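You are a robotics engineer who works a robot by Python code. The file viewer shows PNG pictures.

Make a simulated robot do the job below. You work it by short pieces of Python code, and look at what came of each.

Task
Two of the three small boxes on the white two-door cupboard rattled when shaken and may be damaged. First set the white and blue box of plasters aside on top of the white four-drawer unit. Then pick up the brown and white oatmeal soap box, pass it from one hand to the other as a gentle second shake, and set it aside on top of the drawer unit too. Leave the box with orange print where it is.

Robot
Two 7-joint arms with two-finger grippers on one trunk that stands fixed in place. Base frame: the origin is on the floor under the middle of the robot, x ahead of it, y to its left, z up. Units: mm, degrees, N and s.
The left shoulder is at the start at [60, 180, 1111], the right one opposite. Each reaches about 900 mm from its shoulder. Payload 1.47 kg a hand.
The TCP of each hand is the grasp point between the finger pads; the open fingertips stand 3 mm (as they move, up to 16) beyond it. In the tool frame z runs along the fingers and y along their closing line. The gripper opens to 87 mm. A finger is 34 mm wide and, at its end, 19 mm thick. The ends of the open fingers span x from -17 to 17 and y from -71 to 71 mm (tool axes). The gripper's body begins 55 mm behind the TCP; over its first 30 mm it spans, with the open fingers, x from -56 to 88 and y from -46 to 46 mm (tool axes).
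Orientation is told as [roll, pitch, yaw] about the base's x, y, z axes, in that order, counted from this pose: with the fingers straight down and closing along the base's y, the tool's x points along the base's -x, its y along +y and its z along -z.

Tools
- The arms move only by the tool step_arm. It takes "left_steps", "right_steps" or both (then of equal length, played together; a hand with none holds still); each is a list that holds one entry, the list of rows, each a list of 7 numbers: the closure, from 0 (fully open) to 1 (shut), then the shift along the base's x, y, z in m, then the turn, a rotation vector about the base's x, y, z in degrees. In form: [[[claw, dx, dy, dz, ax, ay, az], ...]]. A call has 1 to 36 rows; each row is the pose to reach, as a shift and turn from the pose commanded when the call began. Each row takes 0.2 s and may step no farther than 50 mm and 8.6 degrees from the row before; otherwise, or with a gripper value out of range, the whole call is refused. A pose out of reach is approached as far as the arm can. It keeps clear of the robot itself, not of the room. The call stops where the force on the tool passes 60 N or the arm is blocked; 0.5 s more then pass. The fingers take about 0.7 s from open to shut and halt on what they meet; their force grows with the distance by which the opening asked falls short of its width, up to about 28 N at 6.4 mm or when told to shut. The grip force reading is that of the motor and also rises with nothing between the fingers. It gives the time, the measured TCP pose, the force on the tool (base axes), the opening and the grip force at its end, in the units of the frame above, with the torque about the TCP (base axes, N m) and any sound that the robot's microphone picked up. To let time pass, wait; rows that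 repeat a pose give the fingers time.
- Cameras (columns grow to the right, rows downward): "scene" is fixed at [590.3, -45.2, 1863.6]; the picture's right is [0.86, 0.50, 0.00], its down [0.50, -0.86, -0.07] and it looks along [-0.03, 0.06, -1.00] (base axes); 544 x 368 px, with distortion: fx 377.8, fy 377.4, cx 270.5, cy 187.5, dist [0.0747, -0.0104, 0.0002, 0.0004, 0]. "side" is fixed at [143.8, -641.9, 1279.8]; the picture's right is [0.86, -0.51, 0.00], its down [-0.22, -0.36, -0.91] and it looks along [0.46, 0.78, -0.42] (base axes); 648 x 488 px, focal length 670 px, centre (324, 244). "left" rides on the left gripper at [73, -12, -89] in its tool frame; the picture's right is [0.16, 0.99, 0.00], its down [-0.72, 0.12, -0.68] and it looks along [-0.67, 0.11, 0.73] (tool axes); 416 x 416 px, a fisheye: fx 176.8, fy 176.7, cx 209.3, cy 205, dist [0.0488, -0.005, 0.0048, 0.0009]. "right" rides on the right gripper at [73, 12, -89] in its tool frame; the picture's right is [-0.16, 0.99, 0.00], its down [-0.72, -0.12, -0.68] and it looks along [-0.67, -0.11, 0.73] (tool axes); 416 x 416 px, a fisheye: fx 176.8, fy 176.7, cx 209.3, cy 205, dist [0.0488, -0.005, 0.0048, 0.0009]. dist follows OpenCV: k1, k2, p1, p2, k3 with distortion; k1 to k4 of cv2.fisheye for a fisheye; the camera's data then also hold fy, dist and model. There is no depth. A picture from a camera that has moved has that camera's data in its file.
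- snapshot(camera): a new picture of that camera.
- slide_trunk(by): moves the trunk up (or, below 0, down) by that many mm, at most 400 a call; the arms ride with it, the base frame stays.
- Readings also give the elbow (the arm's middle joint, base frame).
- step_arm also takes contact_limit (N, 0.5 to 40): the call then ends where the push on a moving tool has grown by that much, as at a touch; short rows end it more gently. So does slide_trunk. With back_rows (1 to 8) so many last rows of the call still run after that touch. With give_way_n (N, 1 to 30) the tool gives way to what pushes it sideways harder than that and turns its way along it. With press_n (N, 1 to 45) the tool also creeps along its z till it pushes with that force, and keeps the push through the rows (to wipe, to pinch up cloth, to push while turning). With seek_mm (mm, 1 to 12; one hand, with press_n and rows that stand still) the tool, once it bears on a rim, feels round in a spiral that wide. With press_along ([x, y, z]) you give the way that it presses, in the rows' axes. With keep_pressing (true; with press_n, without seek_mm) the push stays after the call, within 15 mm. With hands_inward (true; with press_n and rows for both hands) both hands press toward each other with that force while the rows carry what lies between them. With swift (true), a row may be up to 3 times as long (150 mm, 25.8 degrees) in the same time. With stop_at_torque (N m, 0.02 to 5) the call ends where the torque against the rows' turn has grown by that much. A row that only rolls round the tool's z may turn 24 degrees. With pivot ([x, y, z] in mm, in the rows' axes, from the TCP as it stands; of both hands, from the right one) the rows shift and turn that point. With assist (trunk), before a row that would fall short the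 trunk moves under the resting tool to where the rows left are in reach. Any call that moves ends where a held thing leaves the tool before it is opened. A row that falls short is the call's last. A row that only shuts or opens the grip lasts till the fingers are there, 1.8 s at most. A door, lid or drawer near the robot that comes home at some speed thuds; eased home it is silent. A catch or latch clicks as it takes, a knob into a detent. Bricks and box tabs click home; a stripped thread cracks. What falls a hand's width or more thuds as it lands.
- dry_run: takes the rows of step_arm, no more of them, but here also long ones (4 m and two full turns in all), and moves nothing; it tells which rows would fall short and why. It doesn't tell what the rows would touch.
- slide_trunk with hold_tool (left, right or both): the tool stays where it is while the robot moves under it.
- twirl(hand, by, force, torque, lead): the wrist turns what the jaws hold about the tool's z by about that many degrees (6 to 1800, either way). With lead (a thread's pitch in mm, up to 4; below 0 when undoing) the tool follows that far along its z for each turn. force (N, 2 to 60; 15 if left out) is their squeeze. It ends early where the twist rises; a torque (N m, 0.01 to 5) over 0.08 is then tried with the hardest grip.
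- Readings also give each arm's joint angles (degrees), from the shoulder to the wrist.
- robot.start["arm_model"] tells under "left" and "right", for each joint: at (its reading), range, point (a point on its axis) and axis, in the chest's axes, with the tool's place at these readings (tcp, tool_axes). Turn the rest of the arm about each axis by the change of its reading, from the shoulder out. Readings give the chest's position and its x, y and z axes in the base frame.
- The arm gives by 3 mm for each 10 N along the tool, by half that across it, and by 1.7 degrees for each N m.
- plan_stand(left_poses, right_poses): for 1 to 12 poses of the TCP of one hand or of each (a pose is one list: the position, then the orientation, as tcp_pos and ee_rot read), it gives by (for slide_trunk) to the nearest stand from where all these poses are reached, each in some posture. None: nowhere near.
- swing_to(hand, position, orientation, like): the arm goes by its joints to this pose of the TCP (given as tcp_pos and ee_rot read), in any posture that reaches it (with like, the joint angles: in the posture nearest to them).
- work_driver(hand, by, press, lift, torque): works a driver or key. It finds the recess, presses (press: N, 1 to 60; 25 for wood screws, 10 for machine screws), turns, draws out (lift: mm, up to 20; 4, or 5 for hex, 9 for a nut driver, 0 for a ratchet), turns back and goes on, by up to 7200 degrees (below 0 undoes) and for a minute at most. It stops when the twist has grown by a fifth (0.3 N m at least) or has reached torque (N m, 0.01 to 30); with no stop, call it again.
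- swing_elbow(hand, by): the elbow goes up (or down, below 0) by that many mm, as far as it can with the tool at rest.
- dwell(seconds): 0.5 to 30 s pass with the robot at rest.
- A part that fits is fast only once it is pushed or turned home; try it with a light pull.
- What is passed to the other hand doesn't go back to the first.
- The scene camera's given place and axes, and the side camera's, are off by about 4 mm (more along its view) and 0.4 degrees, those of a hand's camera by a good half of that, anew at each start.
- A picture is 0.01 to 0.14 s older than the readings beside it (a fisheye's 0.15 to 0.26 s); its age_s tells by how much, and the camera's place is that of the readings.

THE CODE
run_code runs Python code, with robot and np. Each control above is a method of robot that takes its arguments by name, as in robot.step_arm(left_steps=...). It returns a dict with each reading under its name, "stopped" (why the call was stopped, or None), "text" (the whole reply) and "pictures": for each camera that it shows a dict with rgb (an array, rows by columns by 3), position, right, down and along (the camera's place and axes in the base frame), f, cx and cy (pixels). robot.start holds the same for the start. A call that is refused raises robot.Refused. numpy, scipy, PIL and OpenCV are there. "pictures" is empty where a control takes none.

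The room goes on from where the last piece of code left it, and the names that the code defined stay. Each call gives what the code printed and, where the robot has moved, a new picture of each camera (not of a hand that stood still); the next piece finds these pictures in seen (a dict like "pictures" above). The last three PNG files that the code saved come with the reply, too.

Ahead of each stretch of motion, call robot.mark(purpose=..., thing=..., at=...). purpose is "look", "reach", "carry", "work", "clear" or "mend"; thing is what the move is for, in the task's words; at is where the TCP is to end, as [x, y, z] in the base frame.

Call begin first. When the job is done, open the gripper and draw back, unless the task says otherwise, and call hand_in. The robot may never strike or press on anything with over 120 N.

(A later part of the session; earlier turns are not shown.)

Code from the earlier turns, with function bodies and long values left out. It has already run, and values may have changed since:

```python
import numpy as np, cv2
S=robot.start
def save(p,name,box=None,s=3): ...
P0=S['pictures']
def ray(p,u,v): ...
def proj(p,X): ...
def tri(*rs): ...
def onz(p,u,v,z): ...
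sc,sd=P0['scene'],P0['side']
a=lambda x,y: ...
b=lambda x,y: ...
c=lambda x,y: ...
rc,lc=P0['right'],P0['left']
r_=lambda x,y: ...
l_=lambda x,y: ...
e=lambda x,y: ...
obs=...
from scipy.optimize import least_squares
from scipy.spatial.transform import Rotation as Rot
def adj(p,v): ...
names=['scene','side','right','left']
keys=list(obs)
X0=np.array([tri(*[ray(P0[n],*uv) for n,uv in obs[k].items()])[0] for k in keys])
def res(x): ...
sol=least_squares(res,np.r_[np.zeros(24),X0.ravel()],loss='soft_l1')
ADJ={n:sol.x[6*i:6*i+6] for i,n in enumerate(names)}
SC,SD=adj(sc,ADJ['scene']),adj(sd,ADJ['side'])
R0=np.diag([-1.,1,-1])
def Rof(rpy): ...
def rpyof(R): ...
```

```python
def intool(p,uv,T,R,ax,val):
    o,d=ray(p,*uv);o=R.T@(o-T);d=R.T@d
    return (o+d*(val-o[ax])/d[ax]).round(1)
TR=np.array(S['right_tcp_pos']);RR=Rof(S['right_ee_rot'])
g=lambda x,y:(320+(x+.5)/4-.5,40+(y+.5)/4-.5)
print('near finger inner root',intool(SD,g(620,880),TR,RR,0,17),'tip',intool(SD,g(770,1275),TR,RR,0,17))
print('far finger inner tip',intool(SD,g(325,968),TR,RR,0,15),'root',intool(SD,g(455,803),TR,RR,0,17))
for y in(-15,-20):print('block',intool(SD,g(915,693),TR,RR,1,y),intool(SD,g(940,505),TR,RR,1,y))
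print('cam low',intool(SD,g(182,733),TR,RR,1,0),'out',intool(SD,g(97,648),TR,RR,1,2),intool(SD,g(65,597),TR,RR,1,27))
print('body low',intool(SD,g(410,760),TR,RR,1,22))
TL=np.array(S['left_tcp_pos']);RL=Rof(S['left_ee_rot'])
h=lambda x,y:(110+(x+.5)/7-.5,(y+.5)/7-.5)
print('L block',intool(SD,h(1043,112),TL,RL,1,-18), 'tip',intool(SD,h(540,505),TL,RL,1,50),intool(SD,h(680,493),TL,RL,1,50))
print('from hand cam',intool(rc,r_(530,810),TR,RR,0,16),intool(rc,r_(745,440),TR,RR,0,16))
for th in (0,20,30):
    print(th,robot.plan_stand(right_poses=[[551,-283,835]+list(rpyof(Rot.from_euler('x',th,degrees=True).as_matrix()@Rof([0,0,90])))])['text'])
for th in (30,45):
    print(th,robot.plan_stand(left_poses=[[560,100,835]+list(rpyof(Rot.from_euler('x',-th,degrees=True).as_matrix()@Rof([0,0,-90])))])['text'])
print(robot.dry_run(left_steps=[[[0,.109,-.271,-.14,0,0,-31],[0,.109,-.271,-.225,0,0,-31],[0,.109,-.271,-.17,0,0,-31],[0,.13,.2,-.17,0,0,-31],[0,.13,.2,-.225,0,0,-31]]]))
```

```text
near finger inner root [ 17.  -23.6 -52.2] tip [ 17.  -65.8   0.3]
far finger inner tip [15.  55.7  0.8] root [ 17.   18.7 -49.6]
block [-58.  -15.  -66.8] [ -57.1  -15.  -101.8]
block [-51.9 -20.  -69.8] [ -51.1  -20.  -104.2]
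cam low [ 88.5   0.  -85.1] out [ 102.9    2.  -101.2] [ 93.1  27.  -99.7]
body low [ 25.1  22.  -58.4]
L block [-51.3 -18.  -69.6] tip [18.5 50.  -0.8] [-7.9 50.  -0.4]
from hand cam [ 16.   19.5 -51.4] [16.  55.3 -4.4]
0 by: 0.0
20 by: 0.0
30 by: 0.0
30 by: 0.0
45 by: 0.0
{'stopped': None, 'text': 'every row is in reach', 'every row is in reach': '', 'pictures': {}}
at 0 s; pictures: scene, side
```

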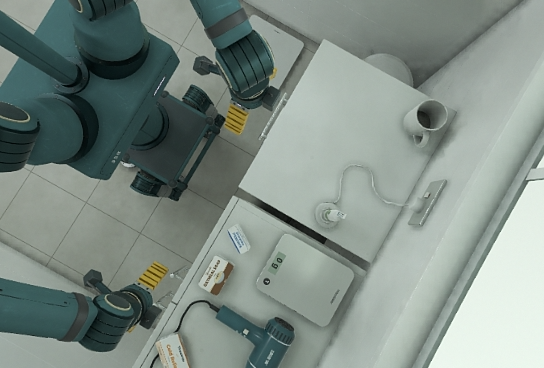

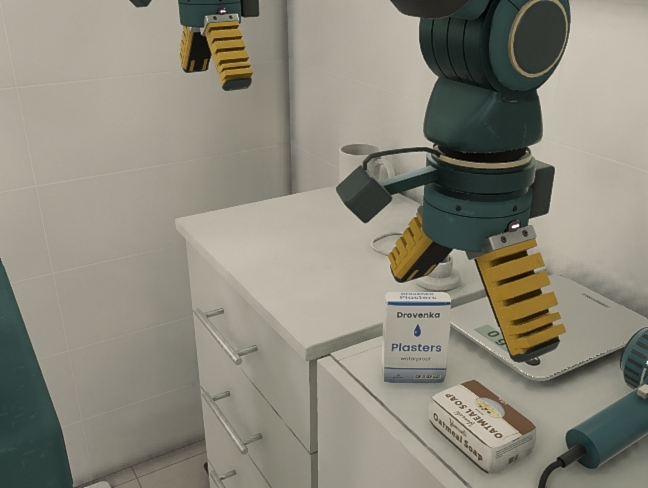

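```python
from scipy.spatial.transform import Slerp
E=lambda ax,a:Rot.from_euler(ax,a,degrees=True).as_matrix()
CMD={'left':[np.array([446.8,126.8,1125.3]),Rof([0,0,0]),0.],'right':[np.array([446.6,-328.7,1035.1]),Rof([0,0,0]),0.]}
def row(hand,p,R,cl):
    p0,R0_,_=CMD[hand]
    return [float(cl)]+list(((np.array(p,float)-p0)/1000).astype(float))+list(np.degrees(Rot.from_matrix(R@R0_.T).as_rotvec()).astype(float))
def dry(L=None,Rr=None):
    kw={}
    if L: kw['left_steps']=[[row('left',*w) for w in L]]
    if Rr: kw['right_steps']=[[row('right',*w) for w in Rr]]
    try: return robot.dry_run(**kw)['text']
    except robot.Refused as ex: return 'REF '+str(ex)
AM=S['arm_model']
def fk(hand,q,chest=np.array([29.6,.5,1110.])):
    m=AM[hand];R=np.eye(3);t=np.zeros(3);pts=[]
    for i in range(7):
        ax=np.array(m['axis'][i]);ax=ax/np.linalg.norm(ax);p=np.array(m['point'][i])
        pts.append(R@p+t+chest)
        Ri=Rot.from_rotvec(ax*np.radians(q[i]-m['at'][i])).as_matrix()
        t=R@(p-Ri@p)+t;R=R@Ri
    return R@np.array(m['tcp'])+t+chest,R@np.array(m['tool_axes']).T,np.array(pts)
def ik(hand,p,R,q0,chest=np.array([29.6,.5,1110.])):
    rg=np.array(AM[hand]['range'])
    def f(q):
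        P,Q,_=fk(hand,q,chest)
        return np.r_[P-p,5*np.degrees(Rot.from_matrix(Q@R.T).as_rotvec()),.05*(q-q0)]
    s=least_squares(f,np.clip(q0,rg[:,0]+.1,rg[:,1]-.1),bounds=(rg[:,0],rg[:,1]))
    return s.x,np.linalg.norm(s.fun[:6])
def follow(hand,q,W,n=8):
    p,R,_=fk(hand,q)
    for w in W:
        sl=Slerp([0,1],Rot.from_matrix([R,w[1]]))
        for t in np.linspace(0,1,n+1)[1:]:
            q,er=ik(hand,p+(np.array(w[0])-p)*t,sl(t).as_matrix(),np.array(q))
        p,R=np.array(w[0],float),w[1]
        print('  ',p.round(),q.round(),round(er,1),'elbow',fk(hand,q)[2][3].round())
    return q
Rpl=Rof([0,0,-31])
for yaw in (90,45,0):
    Rr_=Rof([0,0,yaw]); u=E('z',yaw-90)@np.array([0,1.,0])  # free end of box
    print('right yaw',yaw)
for name,psi,tilt in (('endon -y',-90,90),('endon -45',-45,90),('endon 0',0,90),('V50',-90,50)):
    d=E('z',psi)@np.array([1.,0,0]); C=np.array([560,-60,960.])
    RL_=E('z',psi)@E('y',-tilt)@R0
    for ry in (psi,psi+180):
        RR_=Rof([0,0,ry])
        pl=C-d*38+[0,0,5]; pr=C+d*18+[0,0,9]
        L=[([580,250,1000],Rpl,0),(pl-RL_[:,2]*80,RL_,0),(pl,RL_,0)]
        Rr=[([551,-280,950],Rof([0,0,90 if ry>0 else -90]),0),(pr,RR_,.3),(pr,RR_,.3)]
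        print(name,ry,dry(L,Rr))
    follow('left',AM['left']['at'],L+([([524,60,900],E('y',-90)@R0,0),([524,60,838],E('y',-90)@R0,0)] if tilt==90 else []))
print(dry([([580,250,1000],Rpl,0),([524,60,930],E('y',-90)@R0,0),([524,60,838],E('y',-90)@R0,0),([450,60,860],E('y',-90)@R0,0)]))
```

```text
right yaw 90
right yaw 45
right yaw 0
endon -y -90 every row is in reach
endon -y 90 every row is in reach
   [ 580.  250. 1000.] [  4.  34.   0.  94. -26.  53. -19.] 0.0 elbow [ 294.  293. 1367.]
   [560.  58. 965.] [  54.   83.   65.   96.    1.   48. -107.] 0.0 elbow [ 299.  449. 1044.]
   [560. -22. 965.] [  47.   86.   64.   97.    1.   38. -107.] 0.0 elbow [ 333.  411. 1033.]
   [524.  60. 900.] [  66.  118.   56.  130.  -44.  -74. -106.] 0.0 elbow [214. 371. 839.]
   [524.  60. 838.] [ 68. 118.  49. 123. -51. -72. -96.] 0.0 elbow [204. 373. 835.]
endon -45 -45 every row is in reach
endon -45 135 every row is in reach
   [ 580.  250. 1000.] [  4.  34.   0.  94. -26.  53. -19.] 0.0 elbow [ 294.  293. 1367.]
   [477.  23. 965.] [ 40.  61.  33. 139. -50. -60. -44.] 0.0 elbow [ 329.  417. 1184.]
   [533. -33. 965.] [ 30.  66.  36. 128. -42. -56. -44.] 0.0 elbow [ 367.  368. 1172.]
   [524.  60. 900.] [  33.   83.   35.  130.  -23. -104.  -64.] 0.0 elbow [ 379.  353. 1062.]
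   [524.  60. 838.] [  33.   89.   29.  123.  -29. -103.  -60.] 0.0 elbow [ 376.  341. 1021.]
endon 0 0 every row is in reach
endon 0 180 every row is in reach
   [ 580.  250. 1000.] [  4.  34.   0.  94. -26.  53. -19.] 0.0 elbow [ 294.  293. 1367.]
   [442. -60. 965.] [-73.  74. -25. 135.  57. -82.  15.] 0.0 elbow [ 182. -113. 1292.]
   [522. -60. 965.] [-66.  74. -32. 125.  48. -76.  12.] 0.0 elbow [ 223.  -97. 1284.]
   [524.  60. 900.] [-53.  85. -37. 130.  37. -89.  29.] 0.0 elbow [ 297.  -81. 1205.]
   [524.  60. 838.] [-49.  94. -34. 123.  41. -92.  29.] 0.0 elbow [ 313.  -82. 1144.]
V50 -90 every row is in reach
V50 90 every row is in reach
   [ 580.  250. 1000.] [  4.  34.   0.  94. -26.  53. -19.] 0.0 elbow [ 294.  293. 1367.]
   [ 560.   39. 1016.] [ 32.  48.  47. 102.  -5.  40. -84.] 0.0 elbow [ 318.  381. 1274.]
   [560. -22. 965.] [ 25.  56.  42. 101.  -7.  31. -82.] 0.0 elbow [ 357.  347. 1244.]
every row is in reach
at 0 s; pictures: scene, side
```

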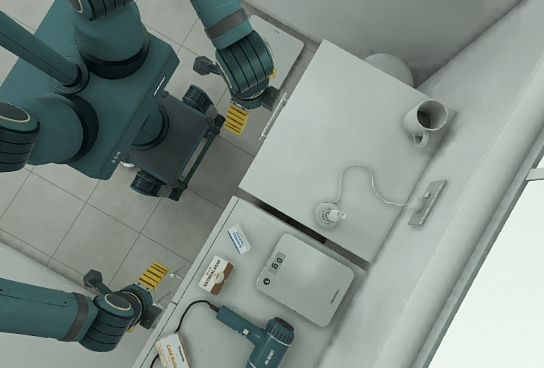

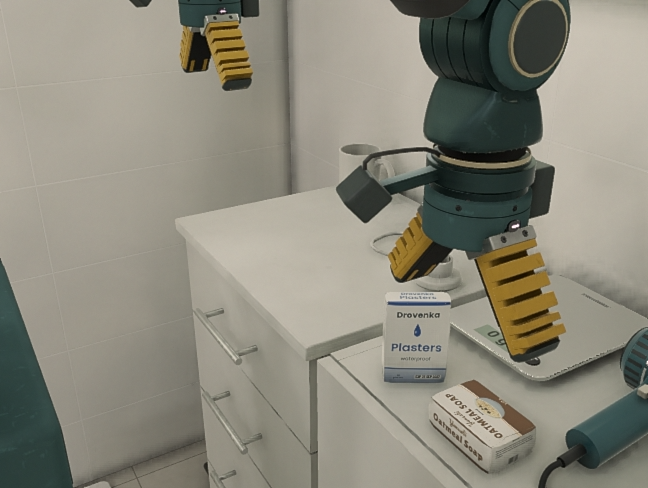

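```python
from math import comb
def bez(Ps,n=400):
    Ps=np.array(Ps,float);k=len(Ps)-1;t=np.linspace(0,1,n)[:,None]
    return sum(comb(k,i)*t**i*(1-t)**(k-i)*Ps[i] for i in range(k+1))
def ease(t): return .5-.5*np.cos(np.pi*np.clip(t,0,1))
def path(hand,ctrl,R=None,cl=None,n=10,rspan=(0,1),cspan=(0,.7),start=None):
    p0,Ra,c0=start or CMD[hand]
    R=Ra if R is None else R; cl=c0 if cl is None else cl
    B=bez([p0]+list(ctrl));s=np.r_[0,np.cumsum(np.linalg.norm(np.diff(B,axis=0),axis=1))]
    sl=Slerp([0,1],Rot.from_matrix([Ra,R]));W=[]
    for i in range(1,n+1):
        t=i/n;u=ease(t)*s[-1]
        p=np.array([np.interp(u,s,B[:,j]) for j in range(3)]) if s[-1]>1e-6 else B[-1]
        W.append((p,sl(float(ease((t-rspan[0])/(rspan[1]-rspan[0])))).as_matrix(),c0+(cl-c0)*float(np.clip((t-cspan[0])/(cspan[1]-cspan[0]),0,1))))
    return W
def go(L=None,Rr=None,**kw):
    global last
    if L: kw['left_steps']=[[row('left',*w) for w in L]]
    if Rr: kw['right_steps']=[[row('right',*w) for w in Rr]]
    last=r=robot.step_arm(**kw)
    for hnd,W in(('left',L),('right',Rr)):
        if W:
            if r['stopped']: CMD[hnd]=[np.array(r[hnd+'_tcp_pos'],float),Rof(r[hnd+'_ee_rot']),W[-1][2]]
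            else: CMD[hnd]=[np.array(W[-1][0],float),W[-1][1],W[-1][2]]
    print(r['text']);return r
robot.mark(purpose='reach',thing='white and blue box of plasters',at=[556,-145,907])
W=path('left',[[530,-80,1110],[556,-145,1060],[556,-145,962]],Rpl,.25,n=13,rspan=(0,.85))
r=go(W)
pl=robot.snapshot(camera='left')['pictures']['left']
save(pl,'l.png',(80,100,340,300),5)
```

```text
time_s: 3.1
left_tcp_pos: [554.5, -146.0, 962.3]
left_ee_rot: [0.0, -0.1, -31.0]
left_ft_force: [-0.3, 0.0, -0.2]
left_torque: [-0.04, -0.03, -0.02]
left_opening: 66.8
left_grip_force: 3.3
left_joint angles: [-28.7, 60.1, 6.8, 77.3, -27.5, 57.1, 19.7]
left_elbow: [349.8, 72.9, 1307.3]
right_tcp_pos: [446.5, -328.8, 1035.3]
right_ee_rot: [0.0, 0.1, 0.0]
right_ft_force: [-0.2, 0.6, 0.0]
right_torque: [-0.01, 0.01, -0.03]
right_opening: 86.6
right_grip_force: 0.1
right_joint angles: [3.7, 13.0, -12.3, 116.8, -22.8, 47.2, -0.3]
right_elbow: [174.8, -312.8, 1431.7]
left joints allow a turn about the tool's z of: [210.0, -200.0]
trunk travel left (down, up): [-110.0, 120.0]
chest position: [29.6, 0.4, 1110.0]
chest axes: [[1.0, 0.0, 0.0], [0.0, 1.0, 0.0001], [0.0, -0.0001, 1.0]]
at 3 s; pictures: scene, left, side, l.png
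```

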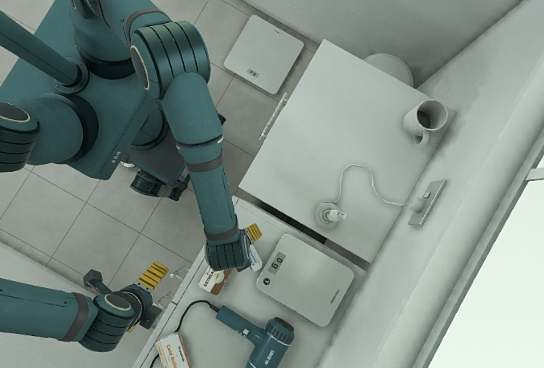

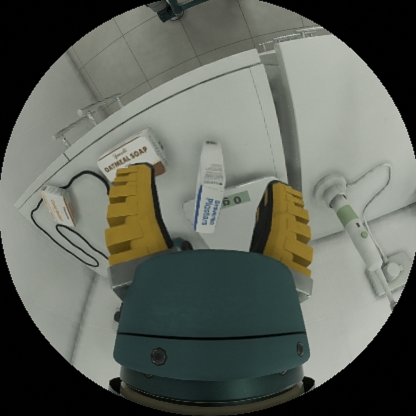

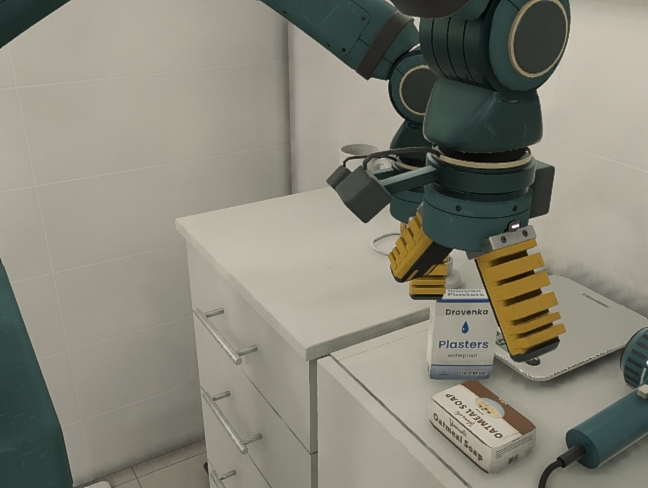

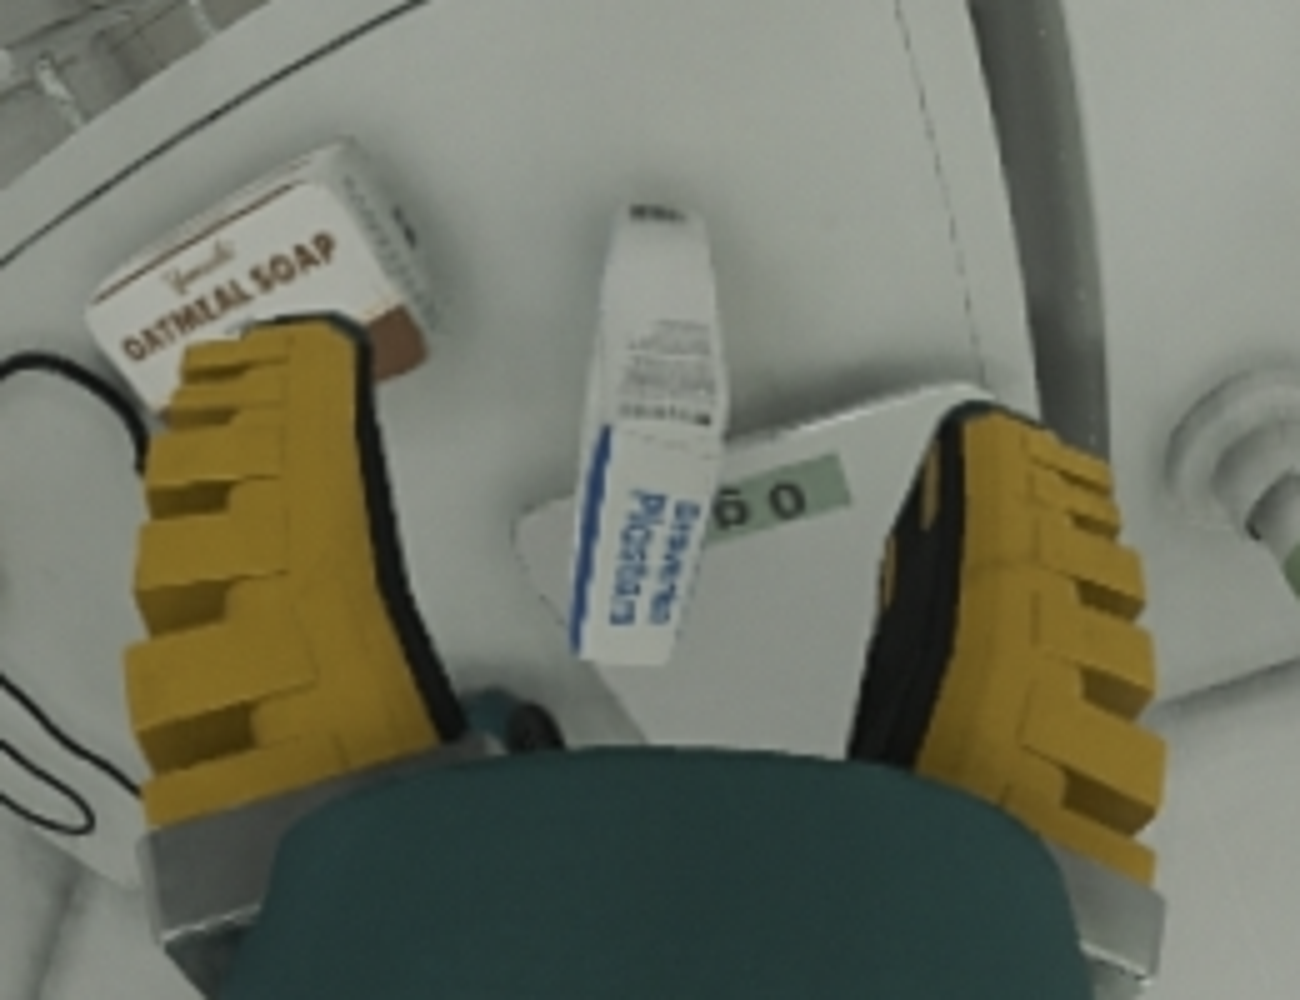

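```python
snap=lambda n:robot.snapshot(camera=n)['pictures'][n]
s1=snap('side');c1=snap('scene');l1=snap('left')
print(np.abs(l1['rgb'].astype(int)-pl['rgb'])[130:240,180:240].mean(),np.abs(s1['rgb'].astype(int)-seen['side']['rgb'])[285:385,420:500].mean())
k=lambda x,y:(80+(x+.5)/5-.5,100+(y+.5)/5-.5)
cs=[onz(pl,*k(*q),921.5) for q in[(592,420),(724,440),(668,668),(568,658)]]
print(cs,np.mean(cs,0))
print('bottom',onz(pl,*k(620,197),816),onz(pl,*k(702,207),816))
save(s1,'sd.png',(380,250,600,488),5)
save(c1,'sc.png',(130,170,380,368),5)
save(l1,'l.png',(80,100,340,300),5)
TL=np.array(r['left_tcp_pos']);RL=Rof(r['left_ee_rot'])
for q in [(368,345),(378,470),(395,560),(468,730),(960,420),(962,560),(945,680),(915,765)]: print(q,intool(pl,k(*q),TL,RL,0,17))
```

```text
11.348939393939395 0.80925
[array([ 569. , -160.4,  921.5]), array([ 582.1, -140. ,  921.5]), array([ 640.9, -173.5,  921.5]), array([ 628.7, -193.7,  921.5])] [ 605.175 -166.9    921.5  ]
bottom [ 570.  -158.3  816. ] [ 581.2 -138.3  816. ]
(368, 345) [ 17.  -34.    0.4]
(378, 470) [ 17.  -27.5 -21.7]
(395, 560) [ 17.  -23.3 -33.5]
(468, 730) [ 17.  -14.5 -50.2]
(960, 420) [17.  39.7  1.4]
(962, 560) [ 17.   32.3 -24.9]
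(945, 680) [ 17.   26.2 -41. ]
(915, 765) [ 17.   21.3 -50.2]
at 3 s; pictures: sd.png, sc.png, l.png
```

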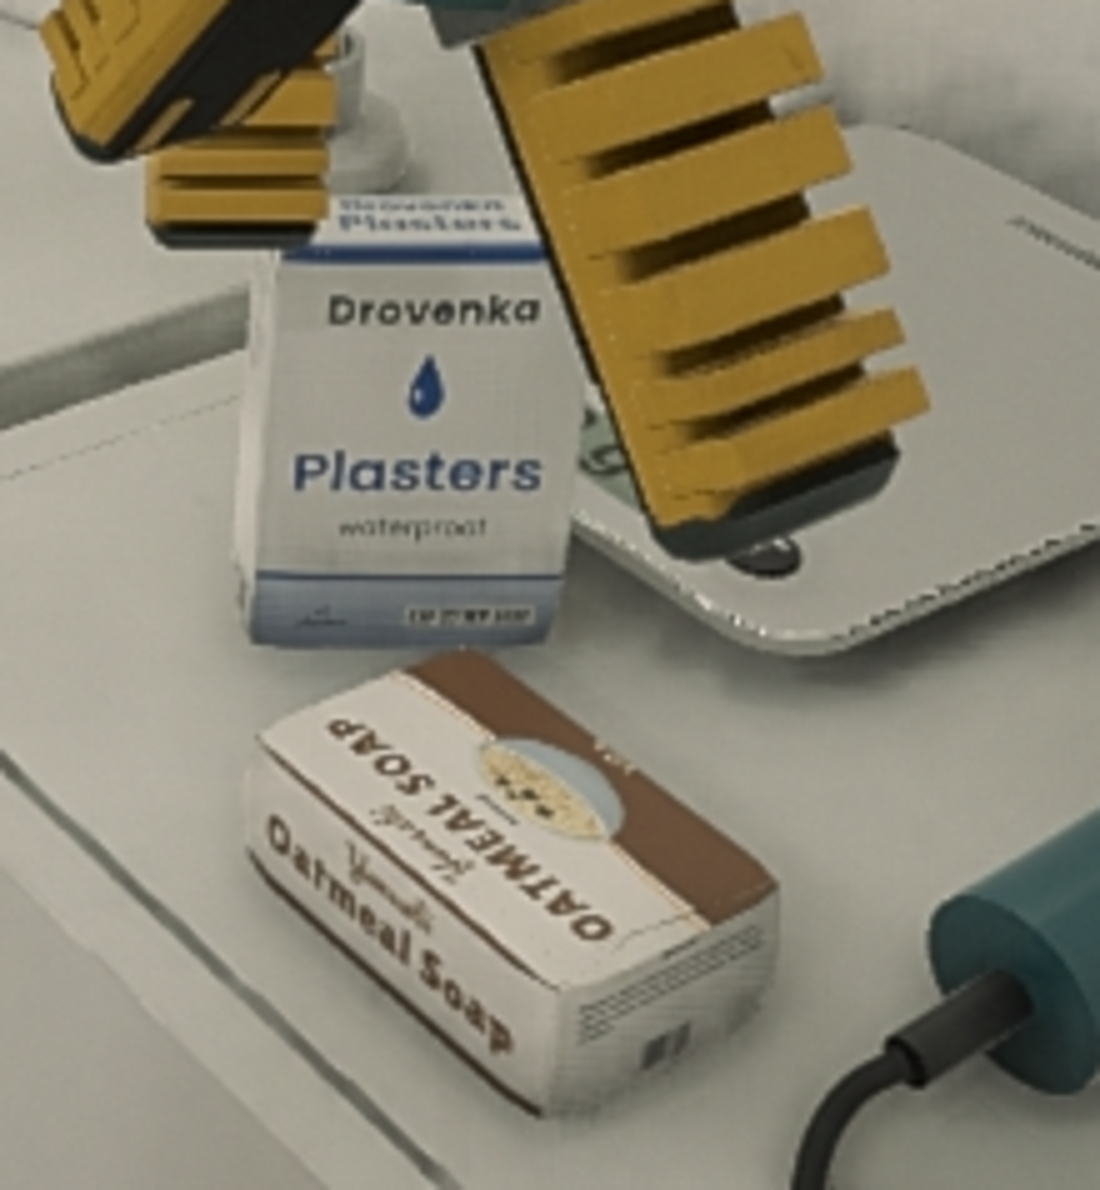

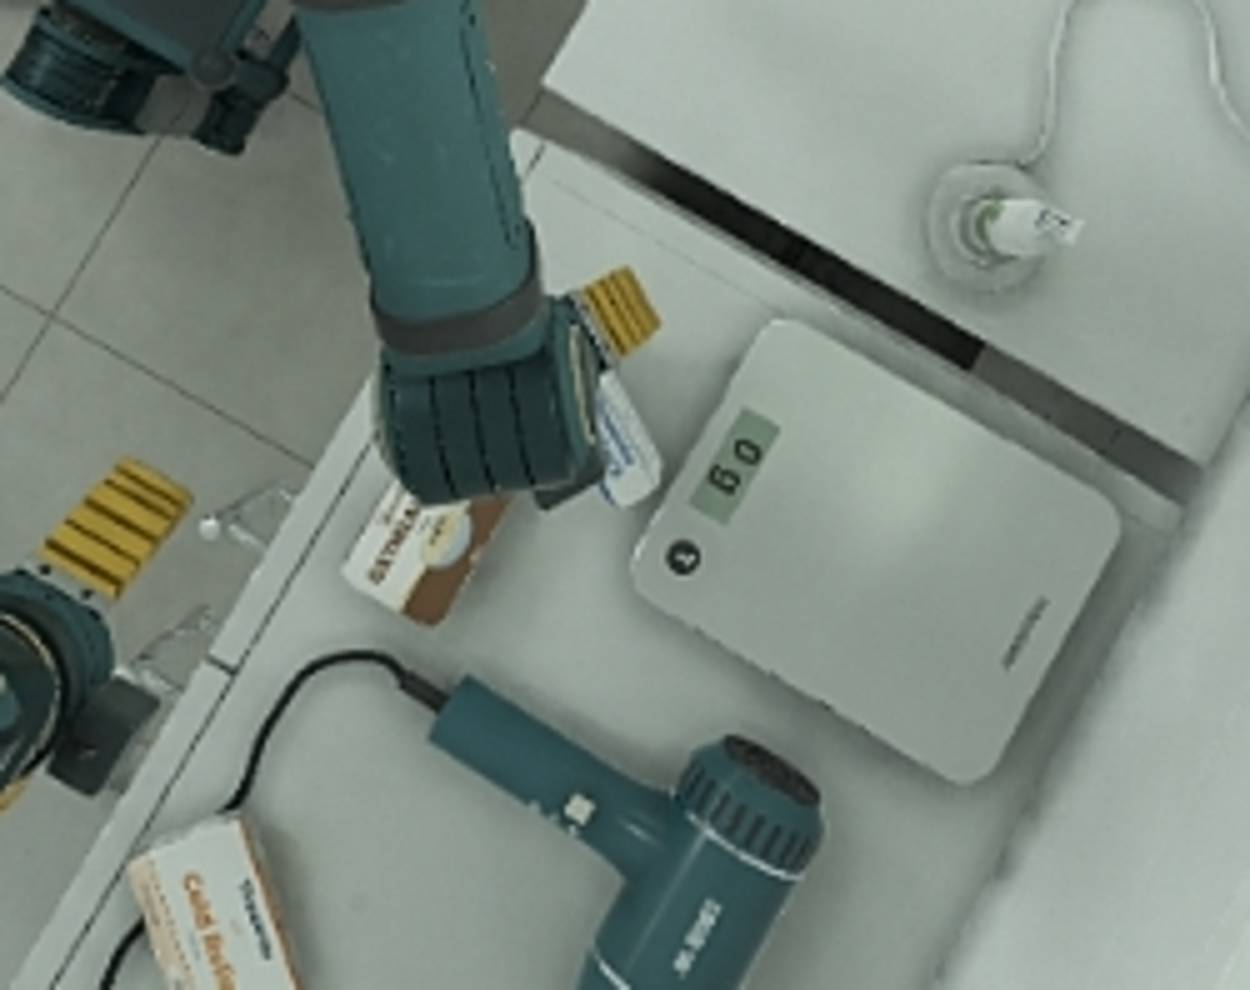

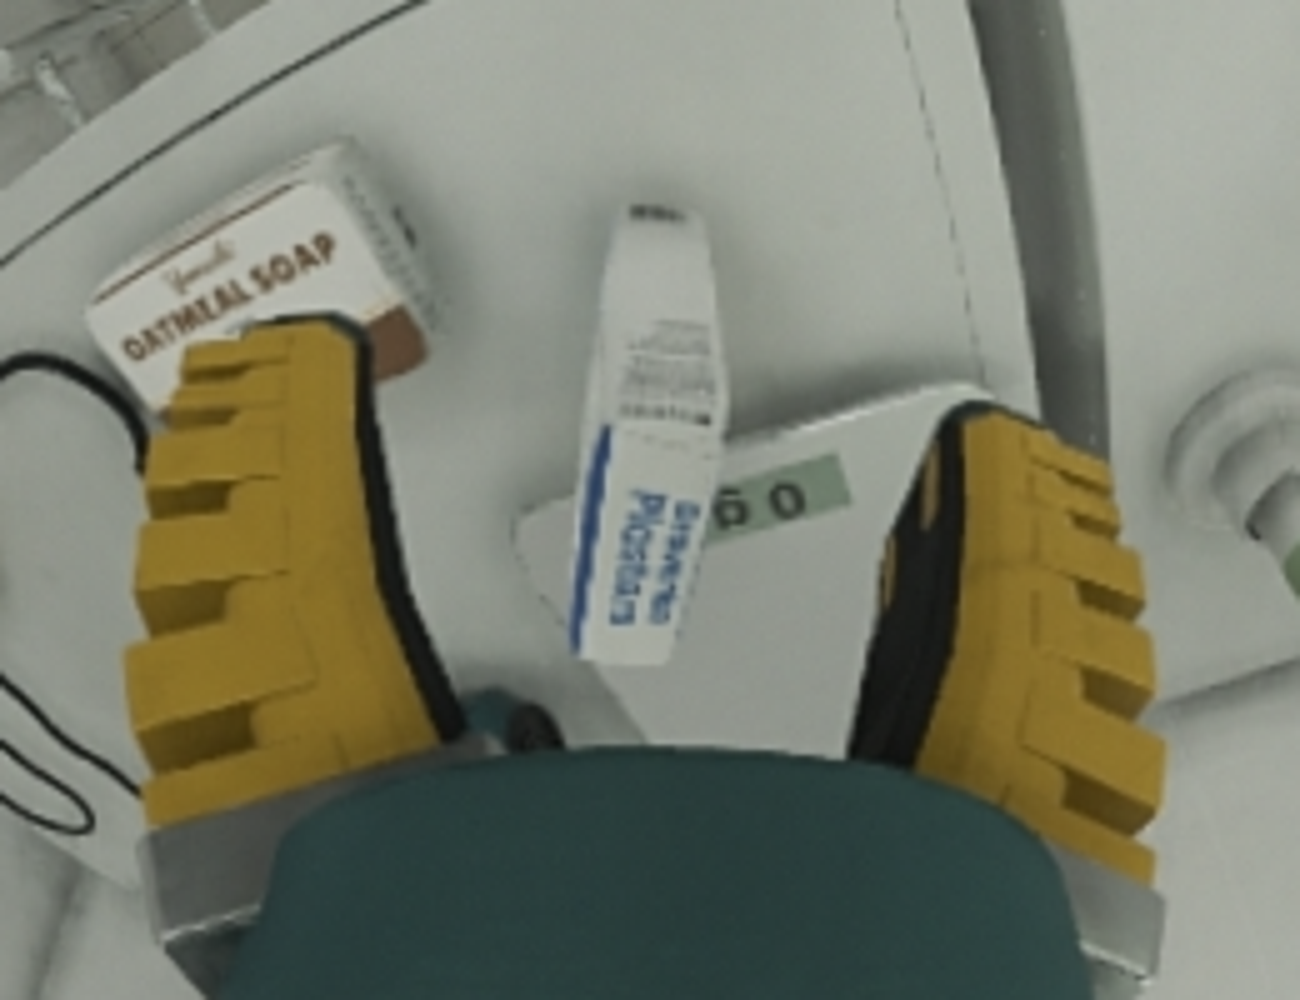

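```python
print(onz(SC,252.8,271.8,921.5),onz(SD,380+252/5-.4,250+645/5-.4,815))
Rpl=Rof([0,0,-29.7])
robot.mark(purpose='reach',thing='white and blue box of plasters',at=[605,-167,904])
W=path('left',[[595,-163,962],[606,-166.5,945],[606,-166.5,904]],Rpl,.35,n=7)
W+=[(W[-1][0],Rpl,c_) for c_ in(.5,.65,.79)]
r=go(W)
save(snap('side'),'sd.png',(380,200,600,420),5)
```

```text
[ 628.5 -193.5  921.5] [ 573.7 -154.1  815. ]
time_s: 6.7
left_tcp_pos: [606.5, -165.4, 903.7]
left_ee_rot: [0.1, 0.1, -29.7]
left_ft_force: [-0.5, -0.8, 1.2]
left_mean force: [-0.01, -0.25, 0.75]
left_torque: [0.0, 0.0, 0.03]
left_opening: 23.0
left_grip_force: 16.5
left_joint angles: [-27.4, 73.9, 6.2, 58.5, -26.8, 61.1, 15.9]
left_elbow: [380.7, 42.3, 1232.2]
right_tcp_pos: [446.3, -328.7, 1035.4]
right_ee_rot: [0.0, 0.1, 0.0]
right_ft_force: [-0.7, -0.1, -0.6]
right_mean force: [-0.22, 0.0, -0.35]
right_torque: [0.01, 0.05, 0.01]
right_opening: 86.6
right_grip_force: 0.0
right_joint angles: [3.7, 13.0, -12.3, 116.9, -22.8, 47.2, -0.3]
right_elbow: [174.8, -312.8, 1431.7]
left joints allow a turn about the tool's z of: [200.0, -190.0]
trunk travel left (down, up): [-110.0, 120.0]
chest position: [29.4, 0.5, 1110.0]
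chest axes: [[1.0, 0.0, 0.0002], [0.0, 1.0, 0.0], [-0.0002, 0.0, 1.0]]
at 7 s; pictures: scene, left, side, sd.png
```

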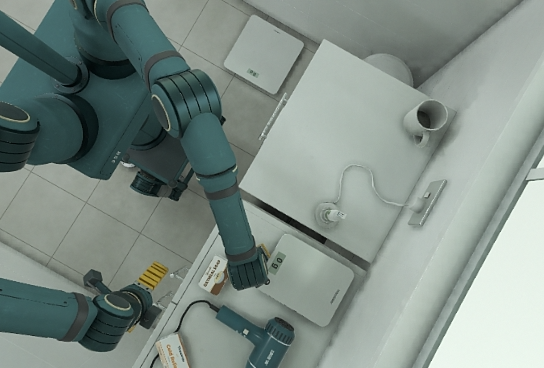

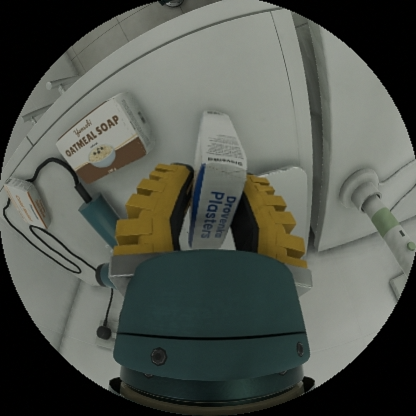

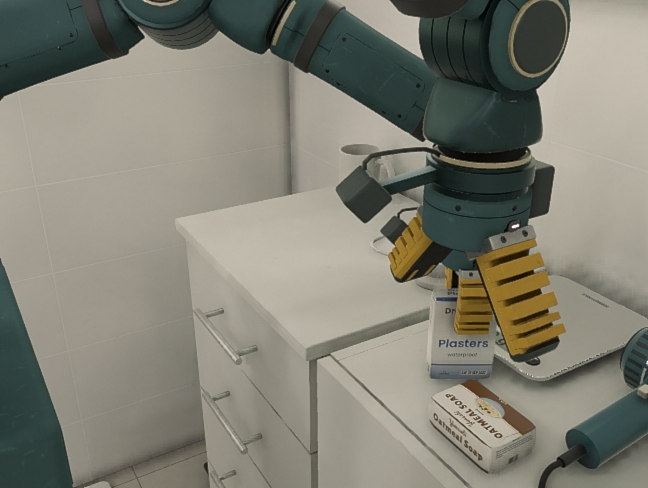

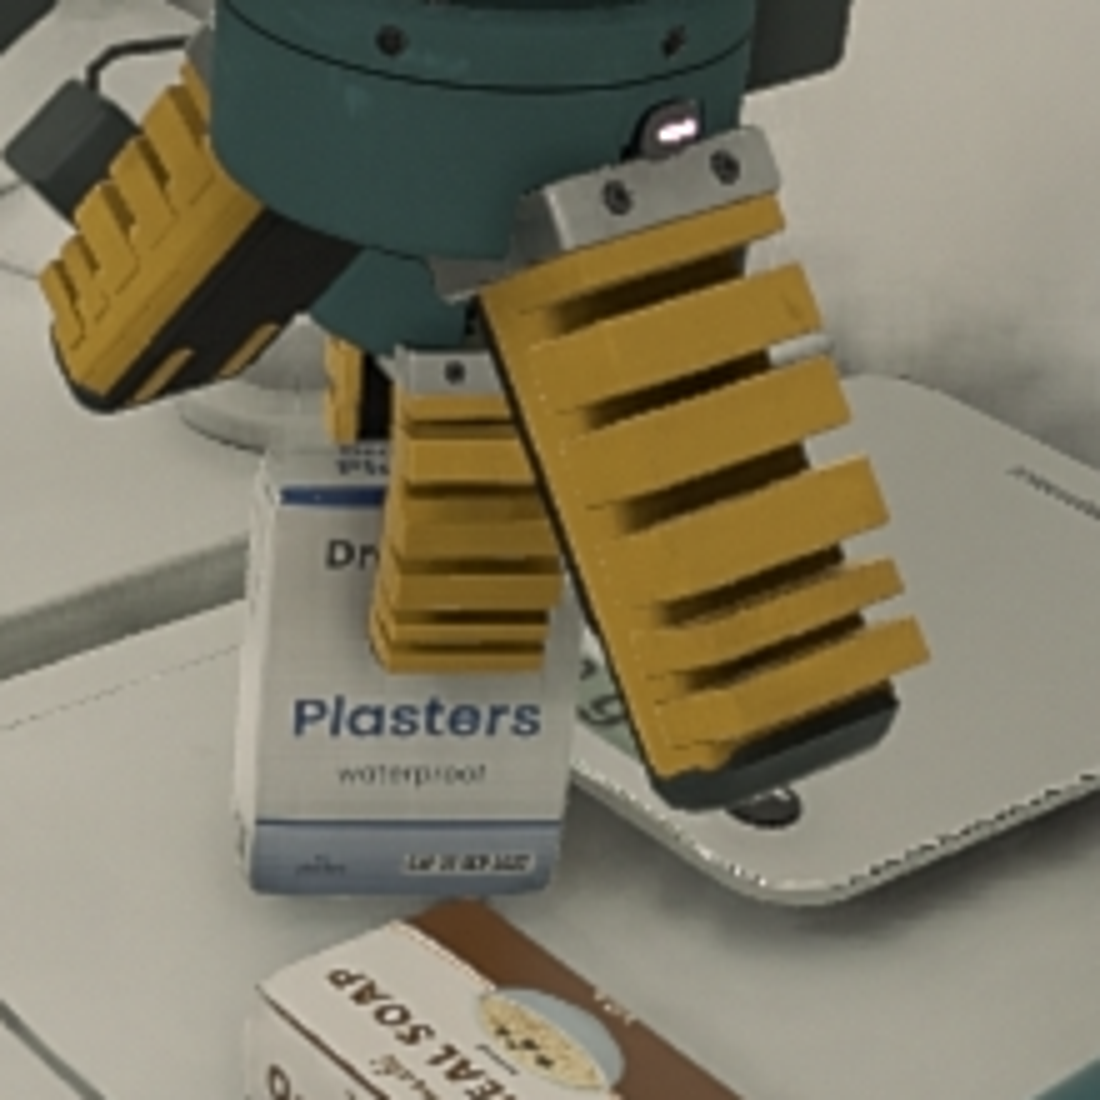

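```python
robot.mark(purpose='carry',thing='white and blue box of plasters',at=[600,270,905])
W=path('left',[[606,-166.5,1000],[510,40,950],[600,270,1000],[600,270,917]],n=17)
r=go(W)
save(snap('side'),'sd.png',(170,90,420,320),5)
```

```text
time_s: 10.3
left_tcp_pos: [601.1, 270.6, 917.5]
left_ee_rot: [0.1, 0.1, -29.7]
left_ft_force: [0.5, -0.1, -1.4]
left_torque: [-0.02, 0.02, 0.02]
left_opening: 22.0
left_grip_force: 15.5
left_joint angles: [10.4, 44.0, 2.0, 90.0, -29.8, 46.8, -18.0]
left_elbow: [334.8, 307.6, 1317.0]
right_tcp_pos: [446.5, -328.7, 1035.4]
right_ee_rot: [0.0, 0.1, 0.0]
right_ft_force: [-0.6, -0.9, 0.9]
right_torque: [-0.02, -0.04, 0.0]
right_opening: 86.6
right_grip_force: 0.1
right_joint angles: [3.7, 13.0, -12.3, 116.9, -22.8, 47.2, -0.3]
right_elbow: [174.8, -312.8, 1431.7]
left joints allow a turn about the tool's z of: [170.0, -250.0]
trunk travel left (down, up): [-110.0, 120.0]
chest position: [29.6, 0.6, 1110.2]
chest axes: [[1.0, 0.0, 0.0], [0.0, 1.0, -0.0001], [0.0, 0.0001, 1.0]]
at 10 s; pictures: scene, left, side, sd.png
```

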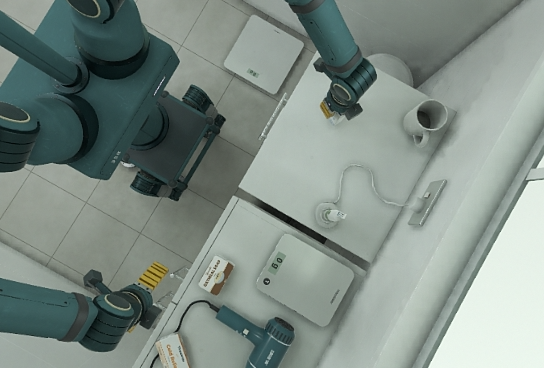

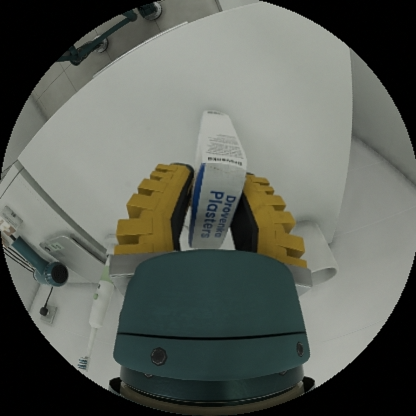

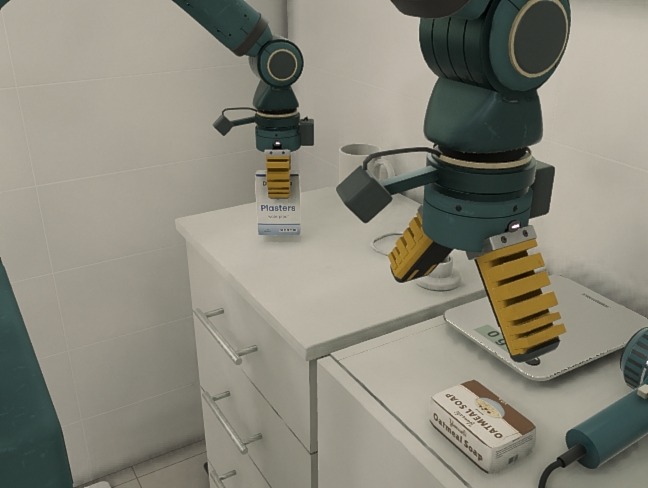

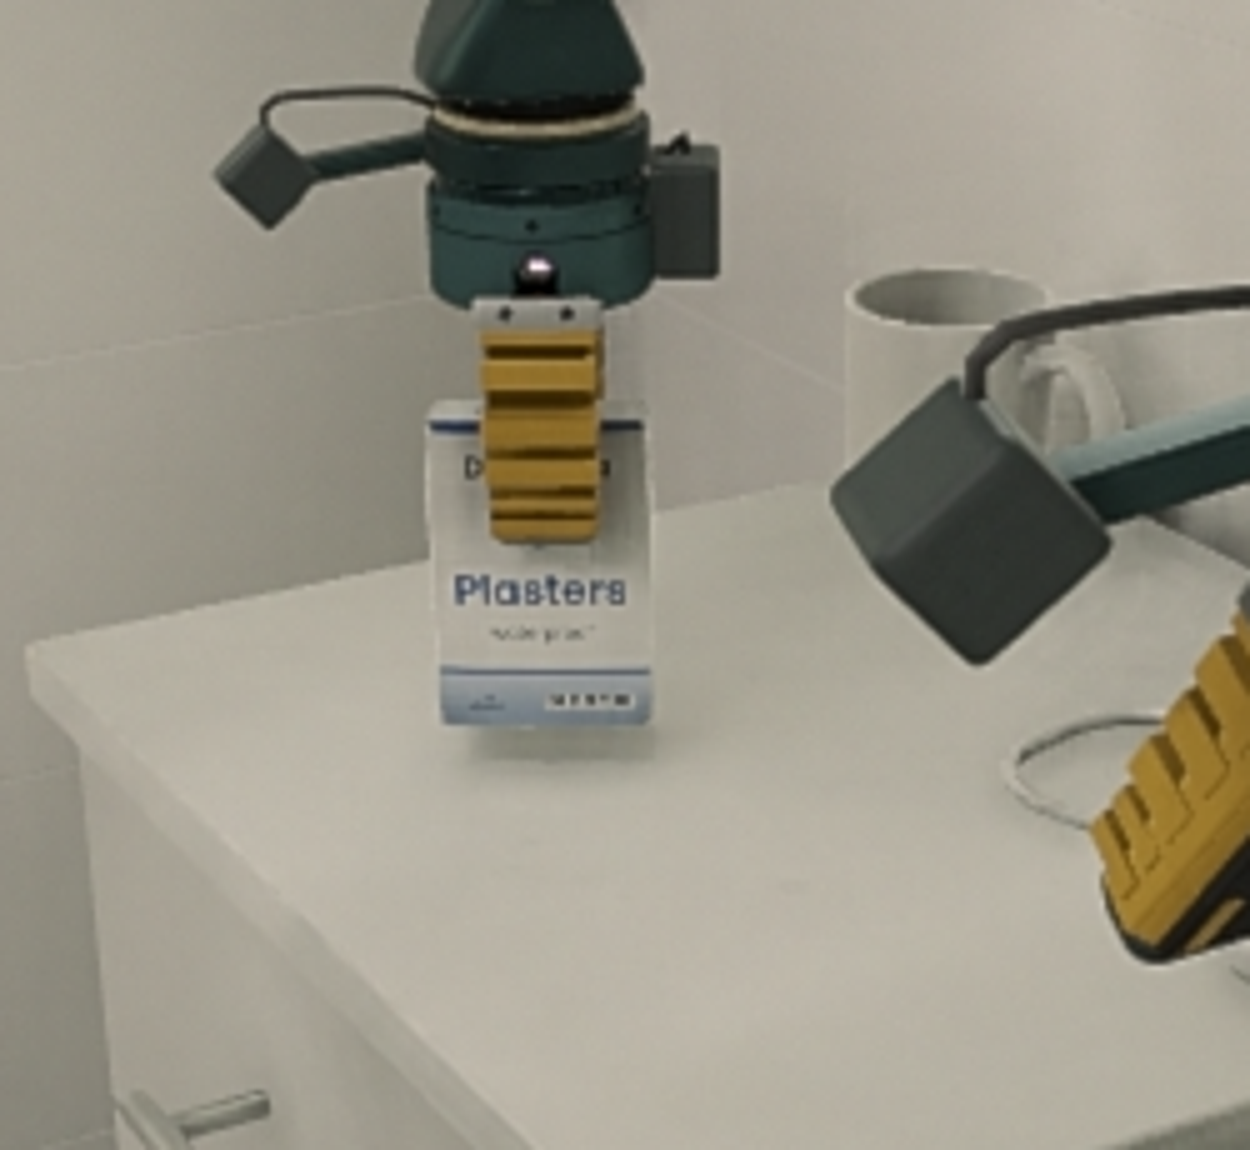

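```python
W=[(np.array([600,270,z]),Rpl,.79) for z in(913,910,907.5,905.5,903.5,901.5,899.5)]
r=go(W,contact_limit=3)
```

```text
time_s: 12.1
left_tcp_pos: [599.5, 269.5, 905.5]
left_ee_rot: [0.1, 0.1, -29.7]
left_ft_force: [-0.1, -0.2, -0.3]
left_torque: [-0.01, 0.01, 0.0]
left_opening: 22.4
left_grip_force: 15.9
left_joint angles: [10.5, 45.2, 1.6, 90.0, -30.1, 45.6, -17.6]
left_elbow: [341.1, 304.4, 1309.4]
right_tcp_pos: [446.5, -328.8, 1035.3]
right_ee_rot: [0.0, 0.1, 0.0]
right_ft_force: [0.0, 1.0, -0.6]
right_torque: [-0.01, 0.04, -0.02]
right_opening: 86.6
right_grip_force: 0.1
right_joint angles: [3.7, 13.1, -12.3, 116.9, -22.8, 47.2, -0.3]
right_elbow: [174.8, -312.8, 1431.7]
left joints allow a turn about the tool's z of: [170.0, -250.0]
trunk travel left (down, up): [-110.0, 120.0]
chest position: [29.6, 0.5, 1110.2]
chest axes: [[1.0, 0.0, 0.0], [0.0, 1.0, 0.0], [0.0, 0.0, 1.0]]
stopped in row 6 (left hand): the force on the tool changed by as much as was asked; the commanded pose now lies on the row's line, as far along as the tool got
at 12 s; pictures: scene, left, side
```

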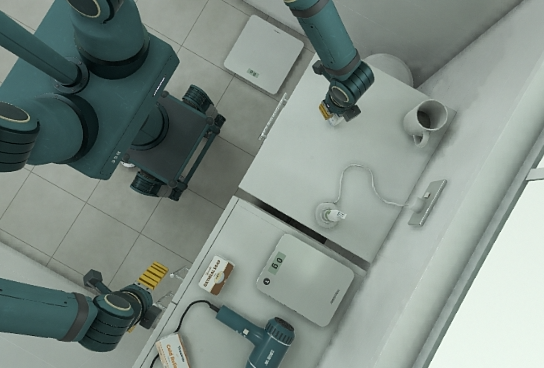

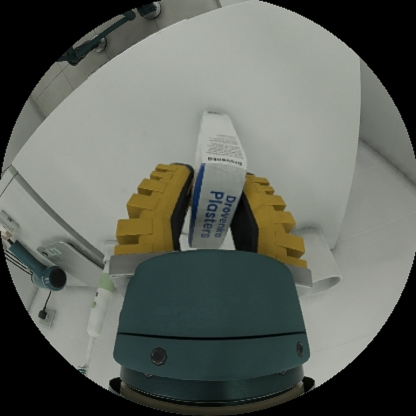

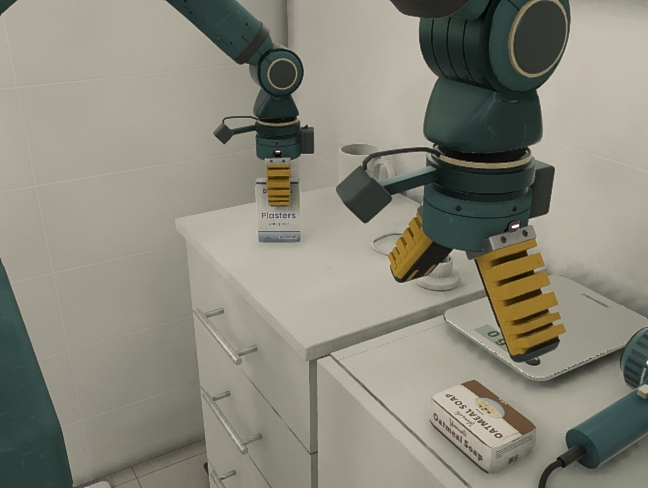

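```python
robot.mark(purpose='clear',thing='white and blue box of plasters',at=[590,250,1000])
p=CMD['left'][0].copy();CMD['left'][1]=Rpl
W=[(p,Rpl,c_) for c_ in(.66,.45)]
W+=path('left',[p+[0,0,70],[590,250,1000]],Rpl,.08,n=7,start=W[-1])
r=go(W)
print('orange',tri(ray(SC,*c(532,1000)),ray(rc,*r_(55,482))),tri(ray(SC,*c(532,1000)),ray(lc,*l_(68,400))))
def grips(C,psi):
    Z=E('z',psi+90);C=np.array(C,float)  # C: middle of the box's bottom
    return (C+Z@[0,29,25],Z@E('x',-40)@Rof([0,0,-90])),(C+Z@[0,-22,21],Z@E('x',20)@Rof([0,0,90]))
_,(pg,Rg)=grips([551.3,-260.3,816],-90)
(ph,Rh),(pr,Rr_)=grips([555,-135,920],-90)
(pp,Rp),_=grips([585,85,817.5],-48)
cur=tuple(CMD['left'])
L=[cur,cur,(ph-Rh[:,2]*65,Rh,.08),(ph,Rh,.08),(ph,Rh,.35),(ph,Rh,.35),(pp+[0,0,30],Rp,.35),(pp,Rp,.35)]
back=(pr-Rr_[:,2]*80,Rr_,0)
Rr=[(pg-Rg[:,2]*60,Rg,.05),(pg,Rg,.35),(pr,Rr_,.35),(pr,Rr_,.35),(pr,Rr_,.35),back,back,back]
print(dry(L,Rr))
follow('left',r['left_joint angles'],L);follow('right',r['right_joint angles'],Rr)
```

```text
time_s: 15.2
left_tcp_pos: [590.4, 251.1, 999.1]
left_ee_rot: [0.2, -0.1, -29.7]
left_ft_force: [-1.5, -0.6, 0.7]
left_torque: [0.02, 0.0, 0.01]
left_opening: 80.5
left_grip_force: 1.2
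left_joint angles: [6.6, 35.6, 3.4, 91.9, -27.6, 54.3, -16.9]
left_elbow: [301.4, 298.9, 1358.2]
right_tcp_pos: [446.4, -328.8, 1035.3]
right_ee_rot: [0.0, 0.1, 0.0]
right_ft_force: [0.3, -0.5, -0.7]
right_torque: [0.0, -0.01, 0.01]
right_opening: 86.6
right_grip_force: 0.0
right_joint angles: [3.7, 13.1, -12.3, 116.9, -22.8, 47.2, -0.3]
right_elbow: [174.8, -312.8, 1431.7]
left joints allow a turn about the tool's z of: [170.0, -250.0]
trunk travel left (down, up): [-110.0, 120.0]
chest position: [29.5, 0.5, 1110.2]
chest axes: [[1.0, 0.0, 0.0001], [0.0, 1.0, 0.0], [-0.0001, 0.0, 1.0]]
orange (array([ 539.9, -437.7,  846.8]), [0.7, 0.7]) (array([ 558.6, -404.5,  904.9]), [18.2, 18.2])
every row is in reach
   [ 590.  250. 1000.] [  7.  35.   4.  92. -27.  55. -17.] 0.0 elbow [ 300.  298. 1359.]
   [ 590.  250. 1000.] [  7.  35.   4.  92. -27.  55. -17.] 0.0 elbow [ 300.  298. 1359.]
   [555. -64. 995.] [ 14.  52.  40.  99. -20.  34. -61.] 0.0 elbow [ 360.  297. 1283.]
   [ 555. -106.  945.] [  9.  59.  36.  97. -22.  28. -60.] 0.0 elbow [ 386.  262. 1254.]
   [ 555. -106.  945.] [  9.  59.  36.  97. -22.  28. -59.] 0.0 elbow [ 386.  262. 1254.]
   [ 555. -106.  945.] [  9.  59.  36.  97. -22.  28. -59.] 0.0 elbow [ 386.  262. 1254.]
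   [566. 107. 872.] [ 23.  47.  20. 116. -16.  -6. -49.] 0.0 elbow [ 334.  351. 1283.]
   [566. 107. 842.] [ 23.  52.  18. 115. -17.  -8. -50.] 0.0 elbow [ 347.  352. 1259.]
   [ 551. -303.  893.] [ 34.  43.  18.  95. -18.  45. -98.] 0.0 elbow [ 292. -397. 1289.]
   [ 551. -282.  837.] [ 33.  49.  16.  95. -20.  39. -96.] 0.0 elbow [ 317. -395. 1257.]
   [ 555. -157.  941.] [ 17.  40.  18. 102. -17.  41. -80.] 0.0 elbow [ 311. -331. 1329.]
   [ 555. -157.  941.] [ 17.  40.  18. 102. -17.  41. -80.] 0.0 elbow [ 311. -331. 1329.]
   [ 555. -157.  941.] [ 17.  40.  18. 102. -17.  41. -80.] 0.0 elbow [ 311. -331. 1329.]
   [ 555. -184. 1016.] [ 20.  32.  21. 100. -14.  51. -83.] 0.0 elbow [ 273. -337. 1362.]
   [ 555. -184. 1016.] [ 20.  32.  21. 100. -14.  51. -83.] 0.0 elbow [ 273. -337. 1362.]
   [ 555. -184. 1016.] [ 20.  32.  21. 100. -14.  51. -83.] 0.0 elbow [ 273. -337. 1362.]
at 15 s; pictures: scene, left, side
```

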